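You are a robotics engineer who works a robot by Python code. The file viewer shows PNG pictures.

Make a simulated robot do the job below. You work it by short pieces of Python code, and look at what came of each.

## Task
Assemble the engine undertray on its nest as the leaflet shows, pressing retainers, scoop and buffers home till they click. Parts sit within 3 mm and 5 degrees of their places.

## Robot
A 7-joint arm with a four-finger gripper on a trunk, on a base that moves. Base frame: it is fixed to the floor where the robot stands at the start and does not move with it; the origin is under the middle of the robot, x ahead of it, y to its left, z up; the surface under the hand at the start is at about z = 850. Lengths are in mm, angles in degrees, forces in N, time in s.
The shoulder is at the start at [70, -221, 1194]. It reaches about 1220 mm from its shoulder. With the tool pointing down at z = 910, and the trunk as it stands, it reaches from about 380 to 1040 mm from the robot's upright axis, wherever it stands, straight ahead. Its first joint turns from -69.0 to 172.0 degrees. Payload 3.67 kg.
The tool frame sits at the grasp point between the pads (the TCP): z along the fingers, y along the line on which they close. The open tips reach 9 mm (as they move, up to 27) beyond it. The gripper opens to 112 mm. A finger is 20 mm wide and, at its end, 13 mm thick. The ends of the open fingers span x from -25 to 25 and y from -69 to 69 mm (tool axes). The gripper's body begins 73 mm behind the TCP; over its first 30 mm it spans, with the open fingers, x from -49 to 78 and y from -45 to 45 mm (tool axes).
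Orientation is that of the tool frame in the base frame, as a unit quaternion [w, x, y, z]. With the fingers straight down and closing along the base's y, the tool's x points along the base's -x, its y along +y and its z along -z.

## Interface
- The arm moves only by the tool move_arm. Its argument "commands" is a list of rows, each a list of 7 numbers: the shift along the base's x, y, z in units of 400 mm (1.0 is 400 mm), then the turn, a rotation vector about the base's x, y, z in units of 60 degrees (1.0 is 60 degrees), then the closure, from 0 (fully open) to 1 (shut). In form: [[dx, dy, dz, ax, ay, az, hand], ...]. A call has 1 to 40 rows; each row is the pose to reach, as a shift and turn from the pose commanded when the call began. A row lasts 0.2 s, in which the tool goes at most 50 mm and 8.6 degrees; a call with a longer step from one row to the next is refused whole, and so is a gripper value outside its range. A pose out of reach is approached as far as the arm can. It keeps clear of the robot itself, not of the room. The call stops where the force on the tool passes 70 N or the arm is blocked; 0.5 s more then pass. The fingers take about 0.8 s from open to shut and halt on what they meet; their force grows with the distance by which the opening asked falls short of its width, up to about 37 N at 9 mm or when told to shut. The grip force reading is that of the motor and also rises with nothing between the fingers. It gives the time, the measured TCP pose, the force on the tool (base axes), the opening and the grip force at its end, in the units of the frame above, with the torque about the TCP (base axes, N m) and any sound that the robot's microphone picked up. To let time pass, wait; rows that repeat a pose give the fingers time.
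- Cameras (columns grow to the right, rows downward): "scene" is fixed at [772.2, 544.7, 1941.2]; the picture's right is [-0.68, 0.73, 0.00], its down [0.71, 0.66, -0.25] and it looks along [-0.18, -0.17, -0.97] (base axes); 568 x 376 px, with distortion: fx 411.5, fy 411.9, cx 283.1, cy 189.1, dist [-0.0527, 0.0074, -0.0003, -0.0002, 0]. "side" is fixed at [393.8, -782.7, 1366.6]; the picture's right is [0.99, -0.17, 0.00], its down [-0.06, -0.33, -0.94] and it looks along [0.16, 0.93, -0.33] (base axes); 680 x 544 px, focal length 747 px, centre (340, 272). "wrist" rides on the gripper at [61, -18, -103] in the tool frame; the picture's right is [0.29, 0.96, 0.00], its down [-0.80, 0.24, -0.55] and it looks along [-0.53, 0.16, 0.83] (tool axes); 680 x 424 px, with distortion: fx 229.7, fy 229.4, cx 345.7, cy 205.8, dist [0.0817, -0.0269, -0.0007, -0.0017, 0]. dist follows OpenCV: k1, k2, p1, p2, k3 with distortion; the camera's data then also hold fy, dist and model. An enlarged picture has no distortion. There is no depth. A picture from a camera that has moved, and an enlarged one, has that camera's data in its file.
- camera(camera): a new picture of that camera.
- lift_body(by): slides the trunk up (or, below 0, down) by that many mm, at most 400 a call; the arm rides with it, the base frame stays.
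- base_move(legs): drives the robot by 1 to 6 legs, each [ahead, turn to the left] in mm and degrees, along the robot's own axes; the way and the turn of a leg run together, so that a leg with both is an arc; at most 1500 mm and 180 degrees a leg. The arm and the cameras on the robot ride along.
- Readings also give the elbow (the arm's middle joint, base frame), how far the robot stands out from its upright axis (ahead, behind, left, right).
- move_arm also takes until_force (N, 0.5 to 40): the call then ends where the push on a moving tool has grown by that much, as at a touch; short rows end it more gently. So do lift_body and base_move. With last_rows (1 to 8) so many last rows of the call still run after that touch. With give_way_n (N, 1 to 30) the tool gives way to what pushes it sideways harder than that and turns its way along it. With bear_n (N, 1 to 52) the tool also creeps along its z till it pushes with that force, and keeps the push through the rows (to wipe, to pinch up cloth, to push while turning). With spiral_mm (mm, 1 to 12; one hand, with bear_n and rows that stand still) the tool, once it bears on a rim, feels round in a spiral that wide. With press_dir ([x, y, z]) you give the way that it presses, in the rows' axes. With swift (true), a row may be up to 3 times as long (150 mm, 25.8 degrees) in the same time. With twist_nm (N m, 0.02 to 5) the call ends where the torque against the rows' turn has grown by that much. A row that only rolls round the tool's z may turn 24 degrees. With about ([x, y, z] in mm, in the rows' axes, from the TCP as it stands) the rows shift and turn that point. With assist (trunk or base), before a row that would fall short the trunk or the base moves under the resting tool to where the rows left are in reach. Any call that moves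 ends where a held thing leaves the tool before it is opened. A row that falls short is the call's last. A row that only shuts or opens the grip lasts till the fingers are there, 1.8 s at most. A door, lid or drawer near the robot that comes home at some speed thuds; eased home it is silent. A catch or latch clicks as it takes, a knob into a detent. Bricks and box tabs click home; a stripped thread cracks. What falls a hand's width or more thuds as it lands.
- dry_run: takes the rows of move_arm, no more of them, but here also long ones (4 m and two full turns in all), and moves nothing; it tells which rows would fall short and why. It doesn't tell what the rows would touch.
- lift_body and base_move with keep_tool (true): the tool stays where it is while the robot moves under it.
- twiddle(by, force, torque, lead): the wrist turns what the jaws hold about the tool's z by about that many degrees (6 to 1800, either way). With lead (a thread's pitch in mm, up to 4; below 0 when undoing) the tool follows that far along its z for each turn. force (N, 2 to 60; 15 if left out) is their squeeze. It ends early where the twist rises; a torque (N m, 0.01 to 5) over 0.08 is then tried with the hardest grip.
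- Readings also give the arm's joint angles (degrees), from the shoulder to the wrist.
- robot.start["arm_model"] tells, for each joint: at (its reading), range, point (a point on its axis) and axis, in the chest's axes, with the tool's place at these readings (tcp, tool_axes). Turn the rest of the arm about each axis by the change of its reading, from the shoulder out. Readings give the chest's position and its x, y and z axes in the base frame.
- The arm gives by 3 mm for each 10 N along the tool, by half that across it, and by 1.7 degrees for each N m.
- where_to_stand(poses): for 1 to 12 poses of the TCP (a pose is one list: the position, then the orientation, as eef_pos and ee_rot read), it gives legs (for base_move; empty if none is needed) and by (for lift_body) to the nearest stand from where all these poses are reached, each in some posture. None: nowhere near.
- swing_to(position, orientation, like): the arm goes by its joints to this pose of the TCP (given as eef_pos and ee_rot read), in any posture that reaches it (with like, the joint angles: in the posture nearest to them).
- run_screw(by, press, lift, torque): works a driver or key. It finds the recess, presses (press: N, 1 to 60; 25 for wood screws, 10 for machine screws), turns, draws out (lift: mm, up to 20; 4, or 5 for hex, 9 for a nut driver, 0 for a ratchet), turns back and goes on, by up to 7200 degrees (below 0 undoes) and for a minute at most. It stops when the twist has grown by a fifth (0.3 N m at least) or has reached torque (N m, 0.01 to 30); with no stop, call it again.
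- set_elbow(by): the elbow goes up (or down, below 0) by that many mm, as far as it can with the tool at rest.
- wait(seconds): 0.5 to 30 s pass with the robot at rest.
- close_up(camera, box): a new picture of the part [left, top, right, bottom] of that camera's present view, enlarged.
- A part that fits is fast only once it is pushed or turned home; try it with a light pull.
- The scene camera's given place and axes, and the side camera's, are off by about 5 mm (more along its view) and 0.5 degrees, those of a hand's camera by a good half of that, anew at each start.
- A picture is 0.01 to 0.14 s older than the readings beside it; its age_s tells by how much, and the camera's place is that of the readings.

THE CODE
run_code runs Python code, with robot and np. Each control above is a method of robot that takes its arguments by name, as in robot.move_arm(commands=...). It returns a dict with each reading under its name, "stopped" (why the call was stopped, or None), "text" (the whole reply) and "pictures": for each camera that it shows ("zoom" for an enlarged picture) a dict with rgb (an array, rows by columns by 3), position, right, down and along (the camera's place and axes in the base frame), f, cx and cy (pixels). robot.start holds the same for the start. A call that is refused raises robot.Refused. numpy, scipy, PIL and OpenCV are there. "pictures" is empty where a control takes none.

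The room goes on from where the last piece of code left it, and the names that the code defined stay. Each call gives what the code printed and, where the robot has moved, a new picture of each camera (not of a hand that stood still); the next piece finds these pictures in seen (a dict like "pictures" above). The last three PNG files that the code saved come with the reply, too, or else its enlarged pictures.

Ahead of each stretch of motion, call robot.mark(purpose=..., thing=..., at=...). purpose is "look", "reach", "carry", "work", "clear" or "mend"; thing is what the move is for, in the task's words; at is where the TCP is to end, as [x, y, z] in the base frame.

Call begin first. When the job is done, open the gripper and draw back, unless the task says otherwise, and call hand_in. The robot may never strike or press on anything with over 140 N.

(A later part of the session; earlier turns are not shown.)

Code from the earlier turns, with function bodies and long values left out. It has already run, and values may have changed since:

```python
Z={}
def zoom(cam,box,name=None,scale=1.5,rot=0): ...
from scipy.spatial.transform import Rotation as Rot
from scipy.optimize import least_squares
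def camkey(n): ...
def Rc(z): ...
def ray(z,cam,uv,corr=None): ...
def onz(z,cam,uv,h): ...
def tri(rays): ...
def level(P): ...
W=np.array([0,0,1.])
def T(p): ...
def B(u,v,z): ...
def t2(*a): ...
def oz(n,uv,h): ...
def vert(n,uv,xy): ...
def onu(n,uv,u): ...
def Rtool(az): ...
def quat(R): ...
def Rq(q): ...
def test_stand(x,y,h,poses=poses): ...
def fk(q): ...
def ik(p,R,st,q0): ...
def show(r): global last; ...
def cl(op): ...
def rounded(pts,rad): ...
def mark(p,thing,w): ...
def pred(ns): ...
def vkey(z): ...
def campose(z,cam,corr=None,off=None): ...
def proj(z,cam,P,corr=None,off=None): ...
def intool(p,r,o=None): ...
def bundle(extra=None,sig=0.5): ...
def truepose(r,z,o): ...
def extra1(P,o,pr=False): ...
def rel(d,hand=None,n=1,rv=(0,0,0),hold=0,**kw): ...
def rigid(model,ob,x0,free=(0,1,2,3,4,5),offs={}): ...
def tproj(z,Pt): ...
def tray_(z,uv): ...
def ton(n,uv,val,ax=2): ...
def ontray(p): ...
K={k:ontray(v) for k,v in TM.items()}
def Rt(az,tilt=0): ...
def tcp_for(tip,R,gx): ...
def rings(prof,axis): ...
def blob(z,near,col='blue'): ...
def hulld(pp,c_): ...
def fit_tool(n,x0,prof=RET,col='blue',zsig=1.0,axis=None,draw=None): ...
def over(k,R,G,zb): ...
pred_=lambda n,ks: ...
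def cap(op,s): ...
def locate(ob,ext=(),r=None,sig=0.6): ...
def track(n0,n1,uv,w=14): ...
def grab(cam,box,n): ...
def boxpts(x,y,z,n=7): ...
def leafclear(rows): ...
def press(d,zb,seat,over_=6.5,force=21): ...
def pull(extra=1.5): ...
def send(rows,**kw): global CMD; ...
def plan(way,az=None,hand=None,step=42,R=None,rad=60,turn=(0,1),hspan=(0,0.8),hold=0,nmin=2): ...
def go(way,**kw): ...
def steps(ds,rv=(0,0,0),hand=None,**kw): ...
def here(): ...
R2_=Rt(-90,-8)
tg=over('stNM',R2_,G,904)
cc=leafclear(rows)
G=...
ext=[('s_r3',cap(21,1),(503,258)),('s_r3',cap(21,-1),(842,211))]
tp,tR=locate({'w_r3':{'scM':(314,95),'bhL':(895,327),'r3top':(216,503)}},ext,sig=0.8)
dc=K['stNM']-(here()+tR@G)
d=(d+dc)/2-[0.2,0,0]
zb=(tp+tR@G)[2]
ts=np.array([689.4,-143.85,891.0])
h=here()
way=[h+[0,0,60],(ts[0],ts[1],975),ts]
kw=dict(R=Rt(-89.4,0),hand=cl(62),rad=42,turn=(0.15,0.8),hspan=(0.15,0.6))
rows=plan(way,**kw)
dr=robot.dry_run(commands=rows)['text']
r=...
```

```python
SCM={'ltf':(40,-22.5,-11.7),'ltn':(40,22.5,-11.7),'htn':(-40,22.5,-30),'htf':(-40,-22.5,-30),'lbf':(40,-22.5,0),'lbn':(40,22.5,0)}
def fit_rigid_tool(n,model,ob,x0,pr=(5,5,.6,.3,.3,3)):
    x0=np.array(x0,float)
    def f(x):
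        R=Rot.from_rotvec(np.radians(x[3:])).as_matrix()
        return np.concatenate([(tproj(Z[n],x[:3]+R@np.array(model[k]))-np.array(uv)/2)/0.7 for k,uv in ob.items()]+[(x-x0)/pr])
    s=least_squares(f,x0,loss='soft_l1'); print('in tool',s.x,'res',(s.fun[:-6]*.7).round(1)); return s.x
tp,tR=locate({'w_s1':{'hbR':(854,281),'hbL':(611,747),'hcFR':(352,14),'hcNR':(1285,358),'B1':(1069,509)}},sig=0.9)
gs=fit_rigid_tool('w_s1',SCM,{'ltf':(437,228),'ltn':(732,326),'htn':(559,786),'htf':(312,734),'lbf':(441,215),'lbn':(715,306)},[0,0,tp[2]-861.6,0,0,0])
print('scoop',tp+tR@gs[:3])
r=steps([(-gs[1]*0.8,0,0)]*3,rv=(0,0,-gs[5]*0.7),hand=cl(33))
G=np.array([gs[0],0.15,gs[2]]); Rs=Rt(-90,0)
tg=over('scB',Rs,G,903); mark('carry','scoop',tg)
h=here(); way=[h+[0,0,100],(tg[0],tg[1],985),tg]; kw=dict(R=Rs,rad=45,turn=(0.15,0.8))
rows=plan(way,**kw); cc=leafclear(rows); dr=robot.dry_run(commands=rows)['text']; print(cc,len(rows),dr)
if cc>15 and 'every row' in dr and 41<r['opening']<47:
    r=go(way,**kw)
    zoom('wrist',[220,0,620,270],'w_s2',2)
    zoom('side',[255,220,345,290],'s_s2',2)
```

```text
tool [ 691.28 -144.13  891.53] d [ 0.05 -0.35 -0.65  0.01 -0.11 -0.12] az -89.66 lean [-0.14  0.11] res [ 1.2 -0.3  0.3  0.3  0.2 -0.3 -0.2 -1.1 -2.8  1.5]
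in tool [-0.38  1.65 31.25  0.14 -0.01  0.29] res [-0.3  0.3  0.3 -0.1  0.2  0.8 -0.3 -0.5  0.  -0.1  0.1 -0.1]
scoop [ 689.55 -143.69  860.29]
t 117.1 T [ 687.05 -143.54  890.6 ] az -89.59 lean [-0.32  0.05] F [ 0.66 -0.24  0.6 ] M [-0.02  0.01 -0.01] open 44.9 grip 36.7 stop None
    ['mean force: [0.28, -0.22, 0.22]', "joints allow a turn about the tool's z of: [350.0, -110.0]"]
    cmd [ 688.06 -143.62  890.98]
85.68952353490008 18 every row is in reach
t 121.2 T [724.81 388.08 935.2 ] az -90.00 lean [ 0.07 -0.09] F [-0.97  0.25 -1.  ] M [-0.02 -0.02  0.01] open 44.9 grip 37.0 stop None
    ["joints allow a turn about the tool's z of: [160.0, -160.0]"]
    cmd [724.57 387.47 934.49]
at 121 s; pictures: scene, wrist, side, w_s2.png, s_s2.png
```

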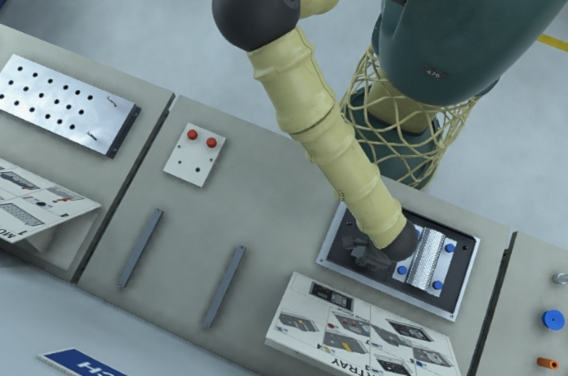

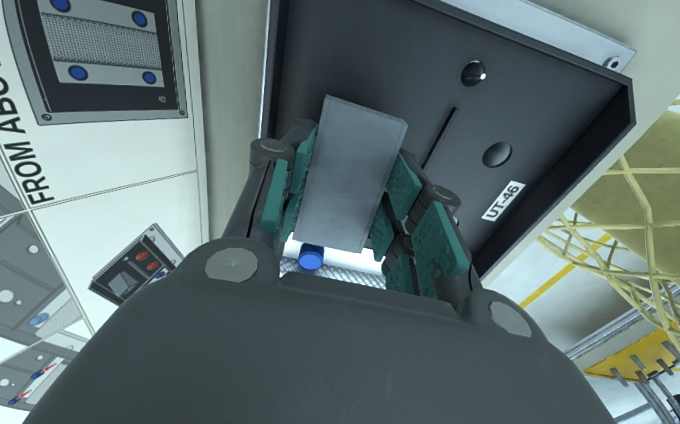

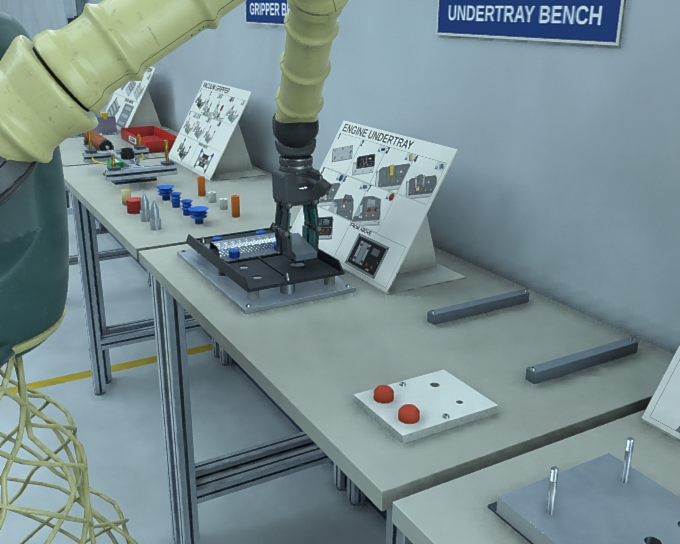

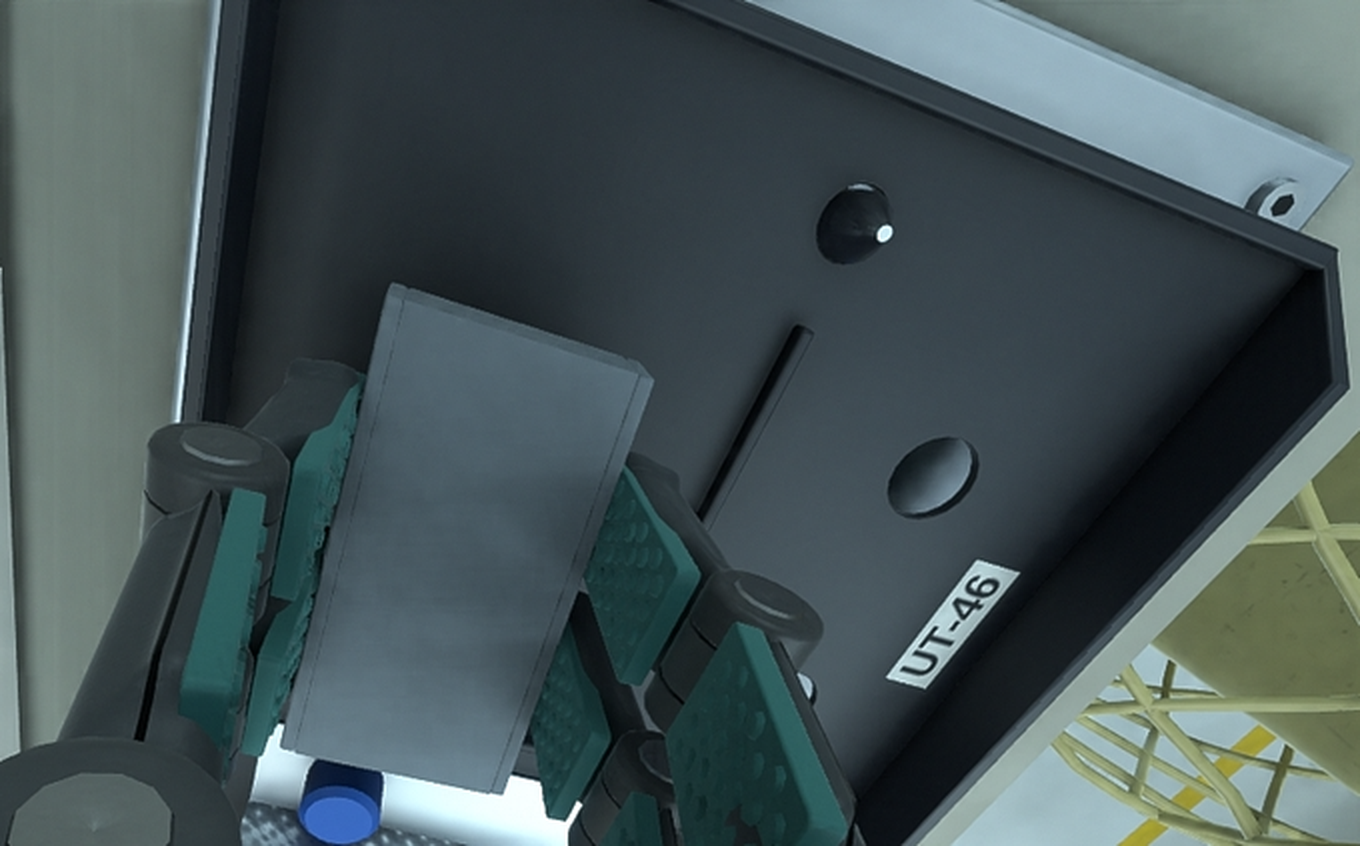

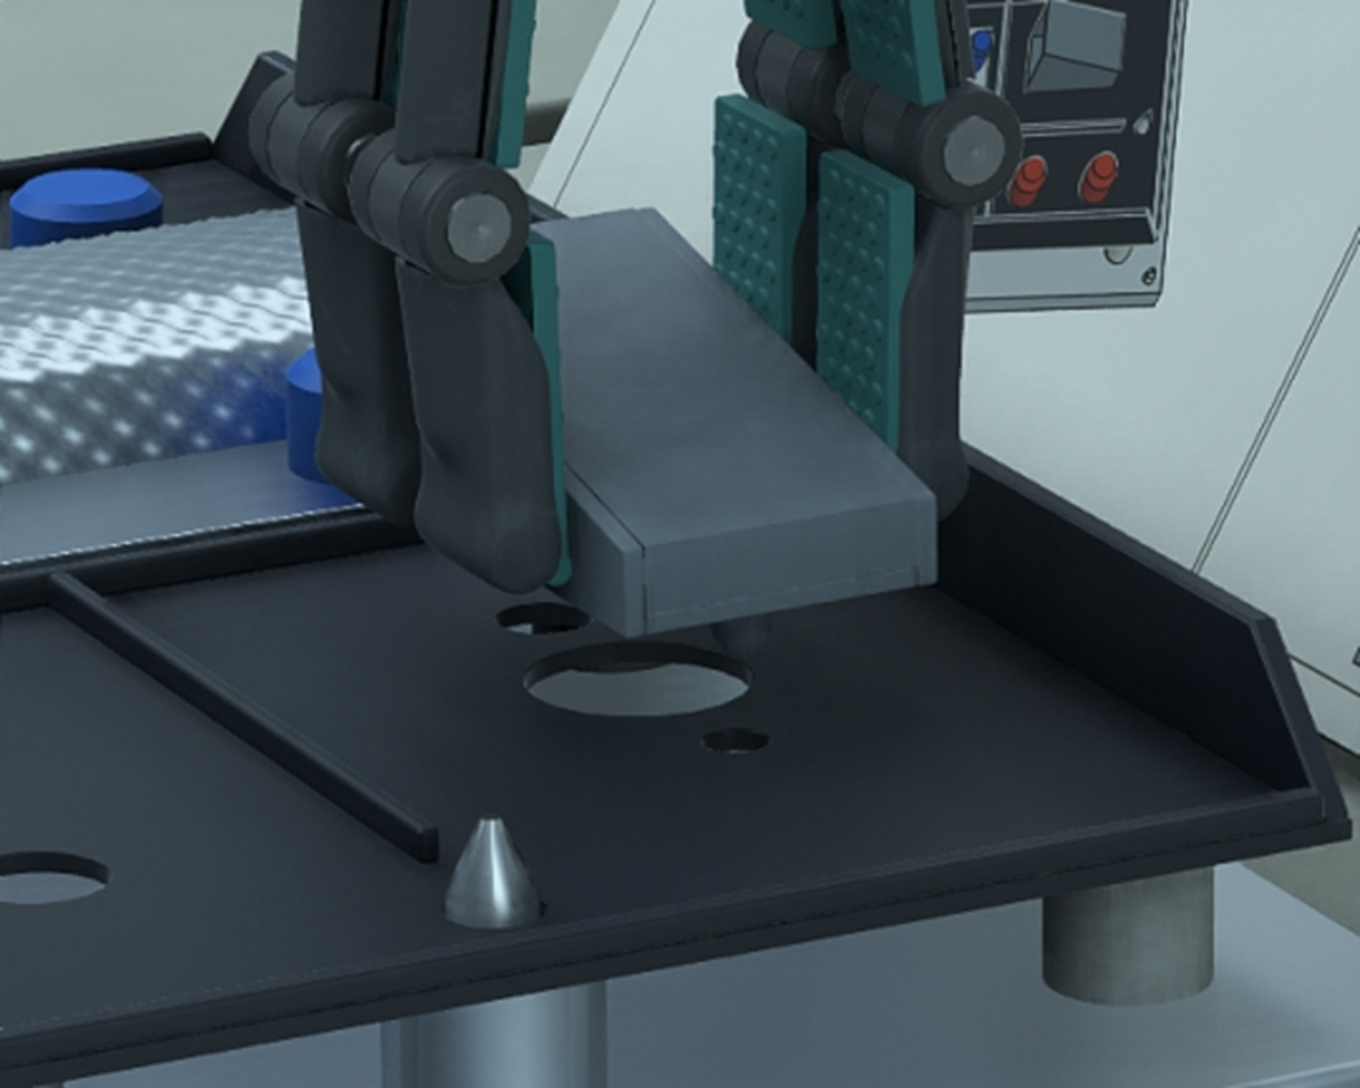

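```python
ext=[('s_s2',cap(44.4,1),(477,227)),('s_s2',cap(44.4,-1),(974,151))]
tp,tR=locate({'w_s2':{'pinR':(884,233),'bhR':(933,478),'nbNR':(1282,205),'r3top':(339,820)}},ext,sig=0.8)
gs=fit_rigid_tool('w_s2',SCM,{'ltf':(388,295),'ltn':(655,381),'htn':(503,795),'htf':(280,747),'lbf':(392,282),'lbn':(640,362)},[0,0,30.5,0,0,0])
Rw=tR@Rot.from_rotvec(np.radians(gs[3:])).as_matrix(); c0=tp+tR@gs[:3]
for k,xx,a in (('scS',28,(735,741)),('scM',-28,(543,619)),('scB',0,(638,679))): print(k,K[k]-(c0+Rw@[xx,0,0]),T(oz('s_s2',a,884.4))-K[k])
for k,a in (('lbn',(627,637)),('lbf',(937,581)),('ltn',(625,548)),('ltf',(936,495)),('htf',(654,208))): print(k,proj(Z['s_s2'],'side',B(*(c0+Rw@np.array(SCM[k]))))*2-a)
print('cmd - located',here()-tp, 'peg tip',T(vert('s_s2',(741,650),B(*K['scS']))))
zoom('scene',[150,118,245,190],'c_h',2.4)
```

```text
tool [725.13 386.82 935.32] d [-0.15 -0.47 -0.01  0.07 -0.05 -0.03] az -89.98 lean [ 0.11 -0.02] res [ 0.6 -0.5 -0.6  1.7 -0.  -0.7 -0.6  0.6  0.3 -0.2 -0.1 -0.2]
in tool [-0.94  0.2  30.95  0.05  0.09 -0.04] res [-0.2 -0.2 -0.1 -0.3 -0.   0.3 -0.   0.1  0.3  0.   0.   0.2]
scS [ -0.67  -0.11 -19.9 ] [ 0.1  -0.63 -0.13]
scM [ -0.63  -0.11 -19.81] [-0.04 -0.94 -0.1 ]
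scB [ -0.65  -0.11 -19.86] [ 0.1  -0.79 -0.12]
lbn [-6.98  8.36]
lbf [-3.26  9.45]
ltn [-6.39  9.65]
ltf [-2.79  8.87]
htf [-4.23  1.94]
cmd - located [-0.56  0.64 -0.83] peg tip [725.46 359.08 896.61]
at 121 s; pictures: c_h.png
```

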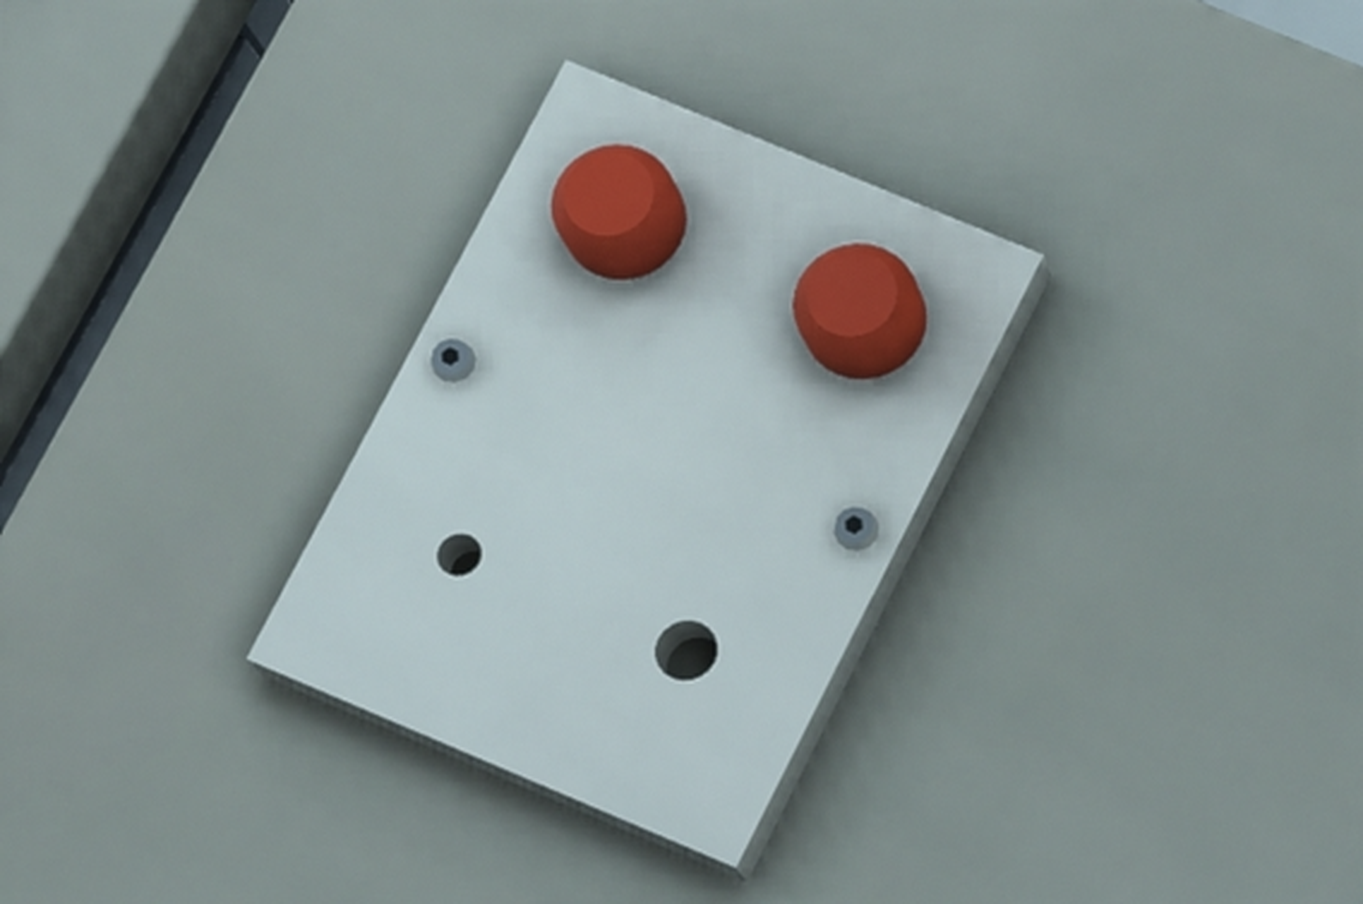

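```python
print('holder holes',T(oz('c_h',(459,554),861.6)),T(oz('c_h',(686,650),861.6)))
G=np.array([-0.4,0.1,29.8]); mark('work','scoop',over('scB',Rs,G,884.5))
r=press((-0.6,0.1),905.2,884.5,over_=8,force=25)
if 'snap' in r['text'] or 'click' in r['text']: r=pull()
zoom('side',[255,220,345,290],'s_b',1.5)
```

```text
holder holes [ 689.75 -172.29  861.6 ] [ 689.75 -116.37  861.6 ]
t 123.8 T [724.05 386.87 913.9 ] az -90.00 lean [-0.25 -0.04] F [ 0.89 -3.41 22.  ] M [0.01 0.28 0.02] open 44.9 grip 36.9 stop None
    ["joints allow a turn about the tool's z of: [160.0, -160.0]", 'heard: snap']
    cmd [723.97 387.57 905.79]
t 125.1 T [723.67 388.18 915.7 ] az -90.00 lean [ 0.04 -0.25] F [ 0.06 -0.13 -2.7 ] M [ 0.    0.01 -0.01] open 44.9 grip 36.5 stop None
    ['mean force: [-0.11, -0.4, -2.68]', "joints allow a turn about the tool's z of: [160.0, -160.0]"]
    cmd [723.97 387.57 915.87]
at 125 s; pictures: scene, wrist, side, s_b.png
```

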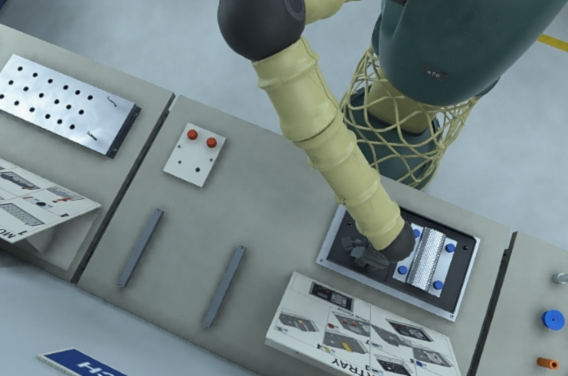

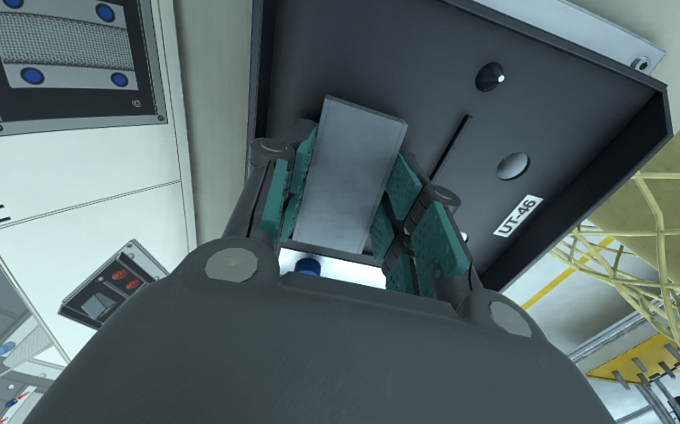

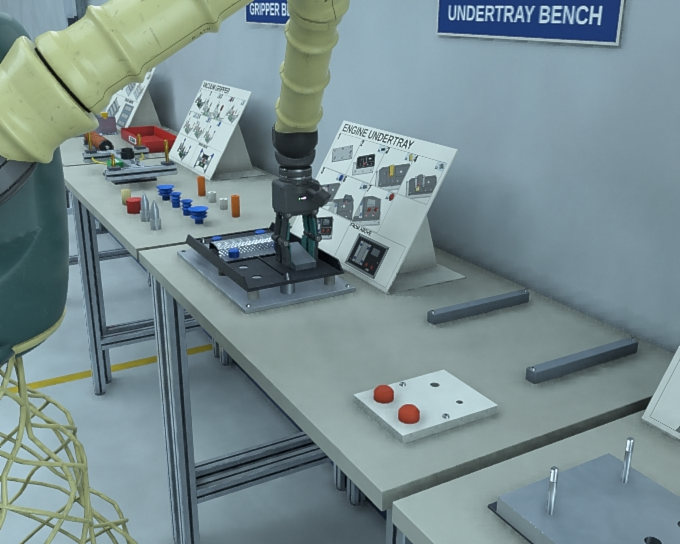

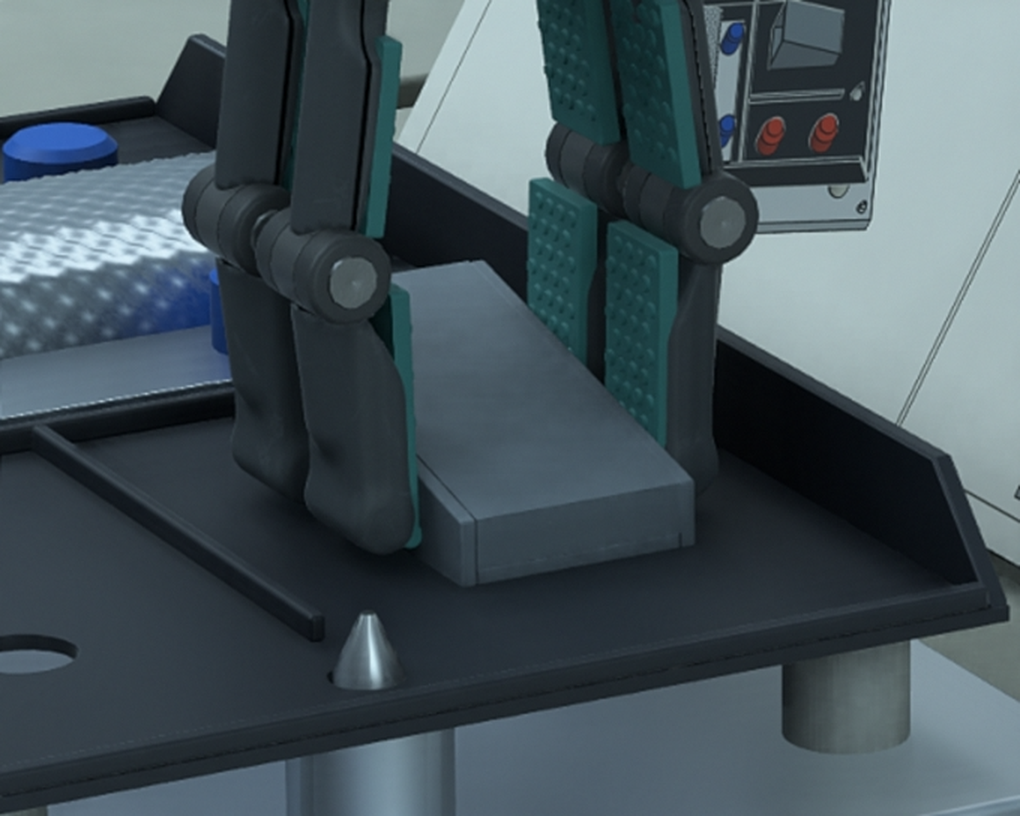

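```python
mark('clear','scoop',(724,388,985))
r=steps([(0,0,-1.0)]*2,hand=cl(56))
BUF=[(14,0),(14,11.3),(10,16)]
tb=np.array([K['B2'][0],K['B2'][1],891.4]); mark('reach','buffer',tb)
h=here(); way=[h+[0,0,70],(tb[0],tb[1],970),tb]; kw=dict(R=Rs,hand=cl(44),rad=40,turn=(0.15,0.8),hspan=(0.2,0.6))
rows=plan(way,**kw); dr=robot.dry_run(commands=rows)['text']; print(len(rows),dr)
if 'every row' in dr:
    r=go(way,**kw)
    zoom('wrist',[250,105,450,235],'w_r2',1)
    g=fit_tool('w_r2',[0,0,29.8],prof=BUF,col='red',zsig=0.3,draw='fit.png')
    zoom('side',[210,220,345,305],'s_b',2)
```

```text
t 125.8 T [724.01 387.95 915.8 ] az -90.00 lean [ 0.07 -0.09] F [-0.57 -0.11 -0.2 ] M [ 0.01  0.01 -0.01] open 56.1 grip 0.1 stop None
    ["joints allow a turn about the tool's z of: [160.0, -160.0]"]
    cmd [723.98 387.66 915.1 ]
18 every row is in reach
t 129.8 T [ 605.78 -115.1   892.3 ] az -89.91 lean [0.09 0.07] F [ 0.56 -0.2  -0.1 ] M [ 0.02 -0.01 -0.02] open 45.2 grip 0.1 stop None
    ["joints allow a turn about the tool's z of: [350.0, -120.0]"]
    cmd [ 605.4  -113.95  891.62]
base in tool [-1.67  2.64 33.06] inliers 1.00
at 130 s; pictures: scene, wrist, side, w_r2.png, fit.png, s_b.png
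```

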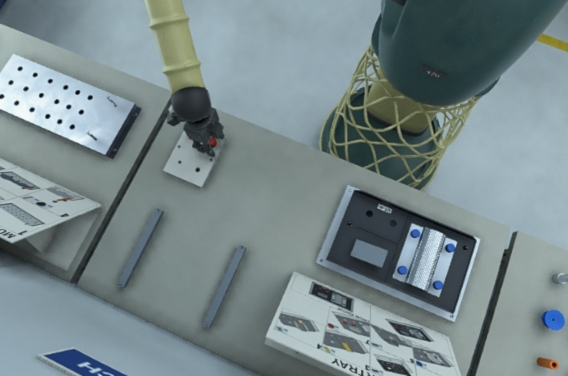

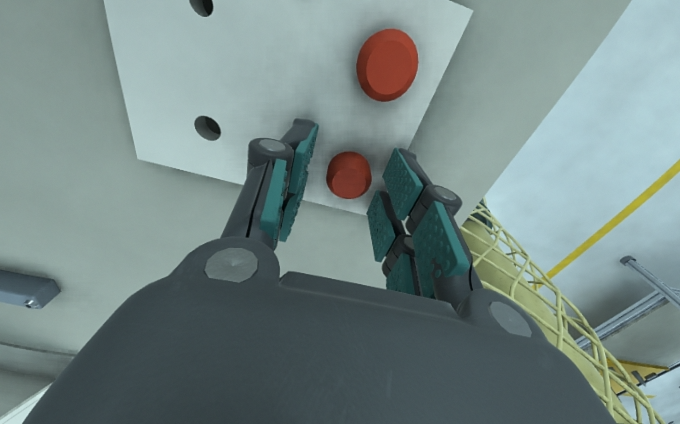

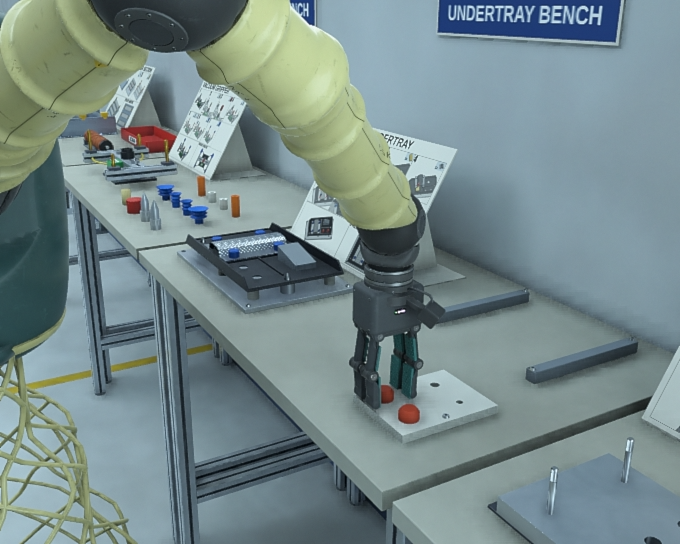

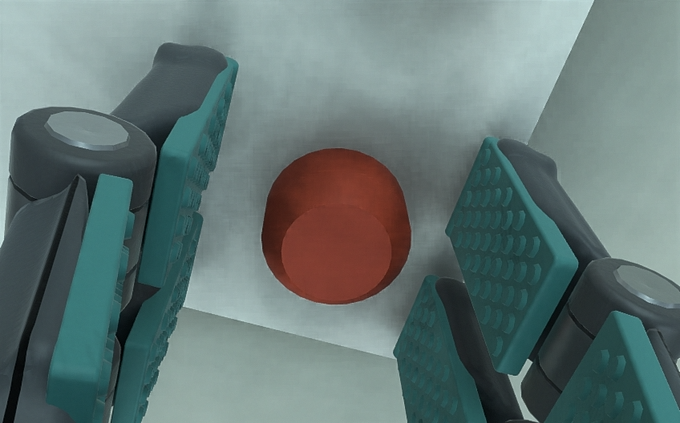

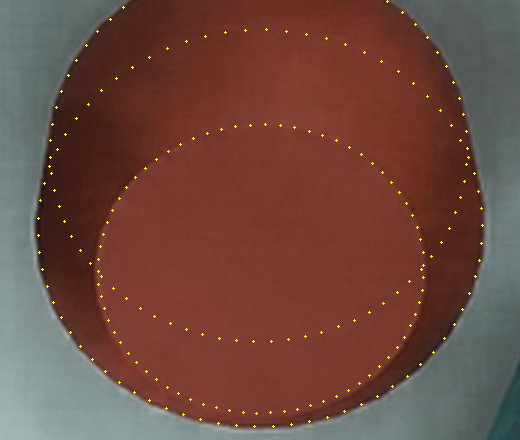

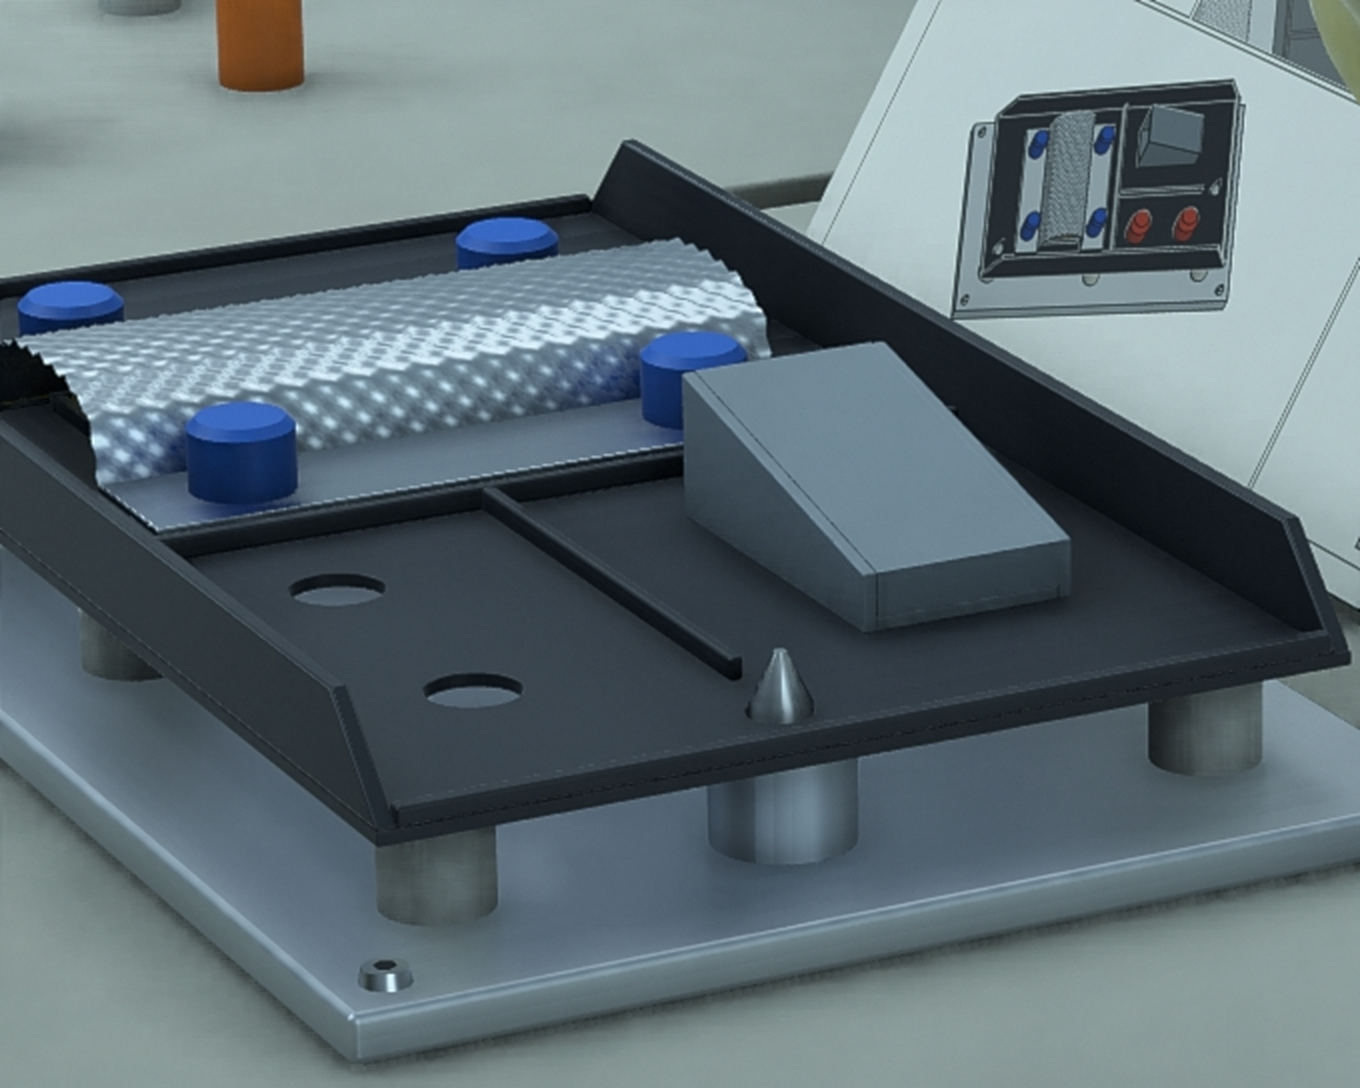

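```python
for k,a in (('bhL',(338,589)),('bhR',(473,690))): print(k,T(oz('s_b',a,884.4))-K[k],T(vert('s_b',a,B(*K[k])))-K[k])
print('4th top',T(vert('s_b',(241,412),B(*K['stNM']))))
zoom('wrist',[130,0,490,240],'w_r3',2)
zoom('side',[345,345,440,430],'s_r3',1)
```

```text
bhL [-0.07 -0.16 -0.15] [-0.01  0.   -0.21]
bhR [-0.2  -0.03 -0.17] [-0.16  0.07 -0.21]
4th top [629.39 480.71 902.48]
at 130 s; pictures: w_r3.png, s_r3.png
```

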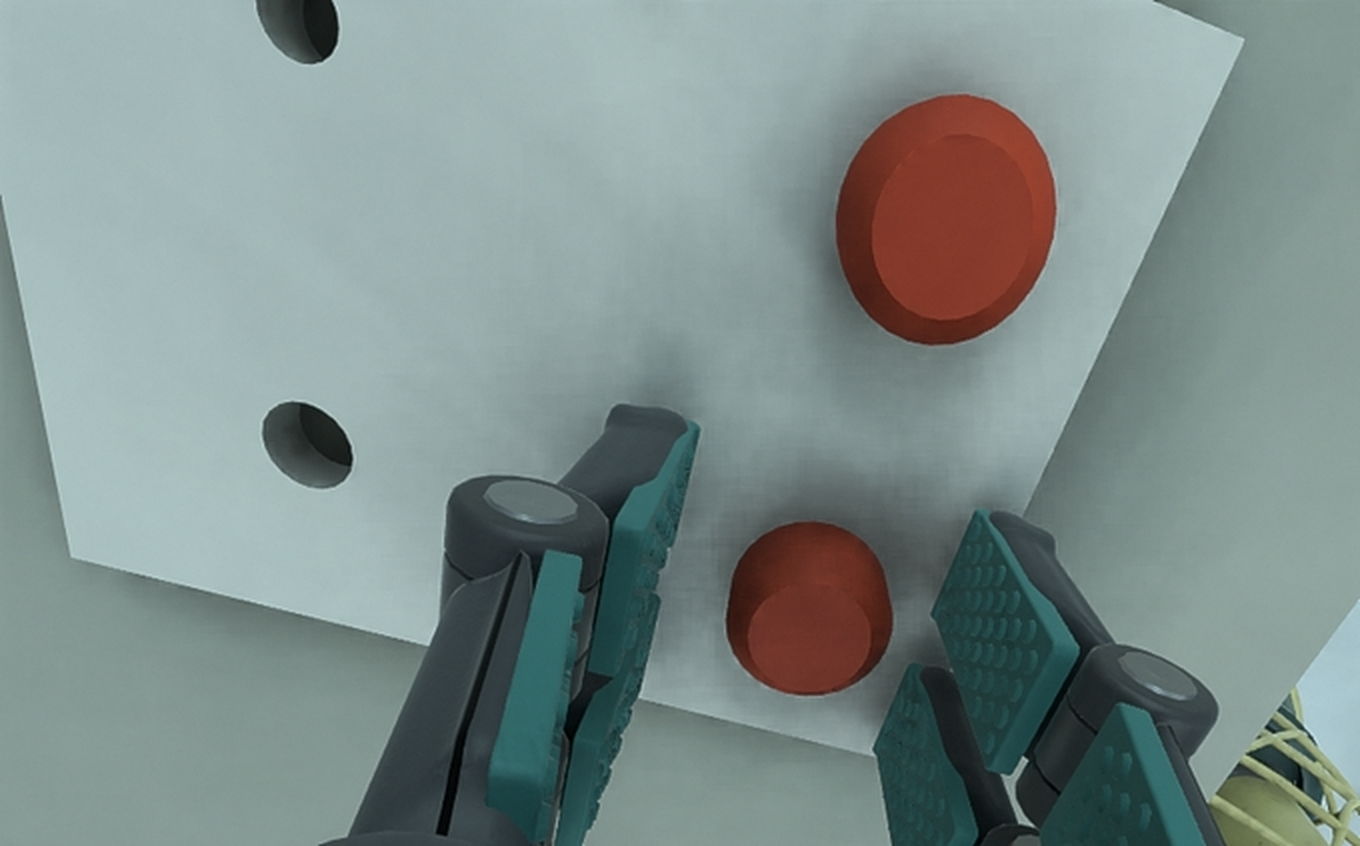

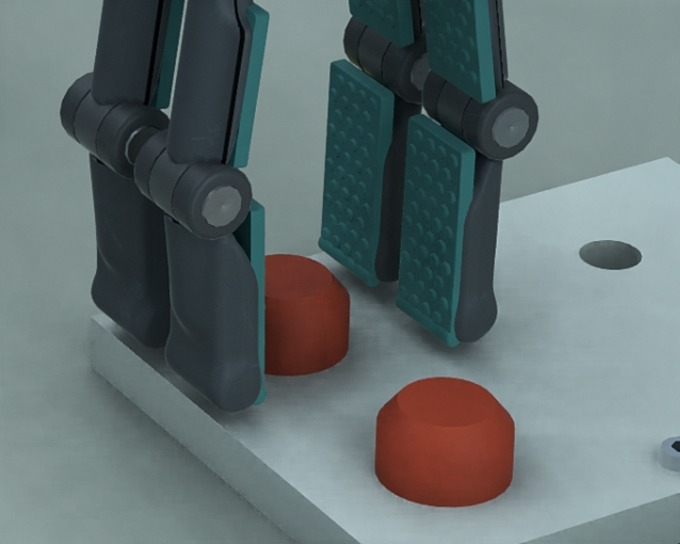

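```python
K['hhL']=np.array([689.75,-116.37,861.6]); K['hcFL']=np.array([729.8,-84.1,861.6])
ext=[('s_r3',cap(45.2,1),(442,412)),('s_r3',cap(45.2,-1),(1022,255))]
tp,tR=locate({'w_r3':{'hhL':(308,445),'hcFL':(72,557),'hcNR':(1244,39),'B1':(952,229),'B2':(809,637)}},ext,sig=0.9)
gb=ton('w_r3',(809,637),tp[2]-877.5); print(gb, 'B1',tp+tR@ton('w_r3',(952,229),tp[2]-877.5))
dd=tR@gb; 
r=steps([(dd[0]*0.75,dd[1]*0.75,(891.2-tp[2])*0.75)],hand=cl(36))
r=steps([(0,0,0)]*2,hand=cl(16))
zoom('wrist',[250,105,450,235],'w_r2',1)
G=fit_tool('w_r2',[0,0,29.9],prof=BUF,col='red',zsig=0.05)
```

```text
tool [ 607.21 -114.34  892.12] d [ 0.88  0.75  0.22 -0.21 -0.15 -0.14] az -90.01 lean [ 0.27 -0.09] res [ 0.5 -0.9 -0.5 -0.4 -0.2 -2.1 -0.5  0.7 -0.6  1.5  0.8  0.1  0.4 -0.2]
[-0.12  2.01 14.62] B1 [ 605.16 -173.88  877.59]
t 130.6 T [ 604.83 -115.07  891.1 ] az -89.91 lean [0.12 0.23] F [-0.64 -0.3   0.  ] M [0.02 0.   0.01] open 36.0 grip 0.0 stop None
    ["joints allow a turn about the tool's z of: [360.0, -120.0]"]
    cmd [ 604.16 -114.17  890.98]
t 131.6 T [ 604.56 -114.66  891.6 ] az -89.91 lean [0.12 0.23] F [-0.28  0.1  -0.4 ] M [-0.01  0.   -0.03] open 25.8 grip 33.5 stop None
    ['mean force: [0.15, -0.19, -0.03]', "joints allow a turn about the tool's z of: [360.0, -120.0]"]
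    cmd [ 604.26 -114.29  891.13]
base in tool [-1.18  0.34 31.41] inliers 0.76
at 132 s; pictures: scene, wrist, side, w_r2.png
```

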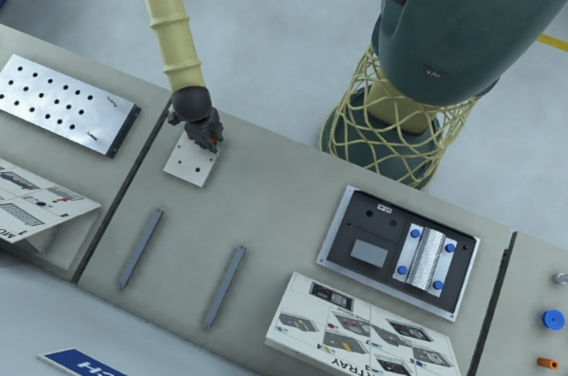

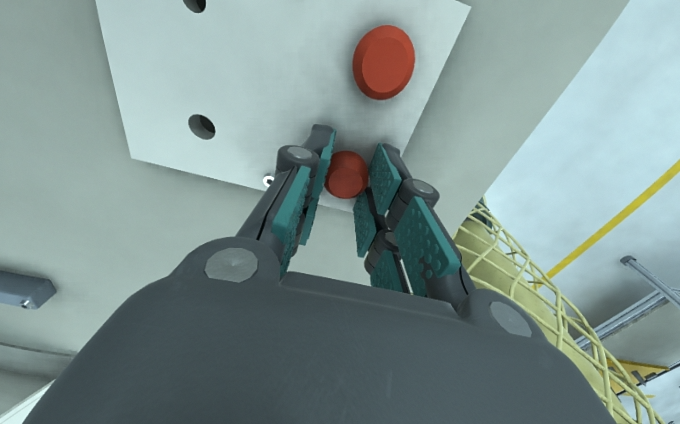

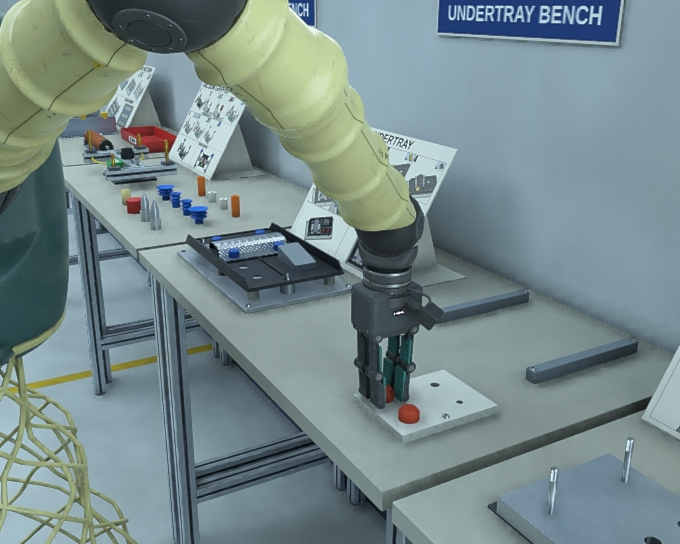

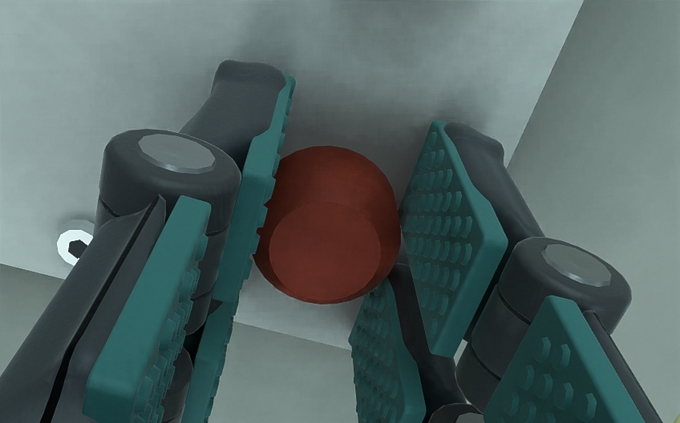

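```python
G=ton('w_r2',(650,499),13.6)+[0,0,16]; print(G)
tg=over('bhL',Rs,G,902); mark('carry','buffer',tg)
h=here(); way=[h+[0,0,95],(tg[0],tg[1],980),tg]; kw=dict(R=Rs,rad=42,turn=(0.15,0.8))
rows=plan(way,**kw); dr=robot.dry_run(commands=rows)['text']; print(len(rows),dr)
if 'every row' in dr:
    r=go(way,**kw)
    zoom('wrist',[170,10,490,290],'w_r3',2)
    zoom('side',[205,215,295,290],'s_r3',2)
```

```text
[ 0.22 -0.19 29.6 ]
18 every row is in reach
t 135.8 T [622.86 421.69 931.1 ] az -90.00 lean [ 0.2  -0.28] F [ 0.19 -0.07  0.8 ] M [ 0.02 -0.02  0.  ] open 25.8 grip 33.1 stop None
    ["joints allow a turn about the tool's z of: [130.0, -170.0]"]
    cmd [623.82 421.05 931.48]
at 136 s; pictures: scene, wrist, side, w_r3.png, s_r3.png
```

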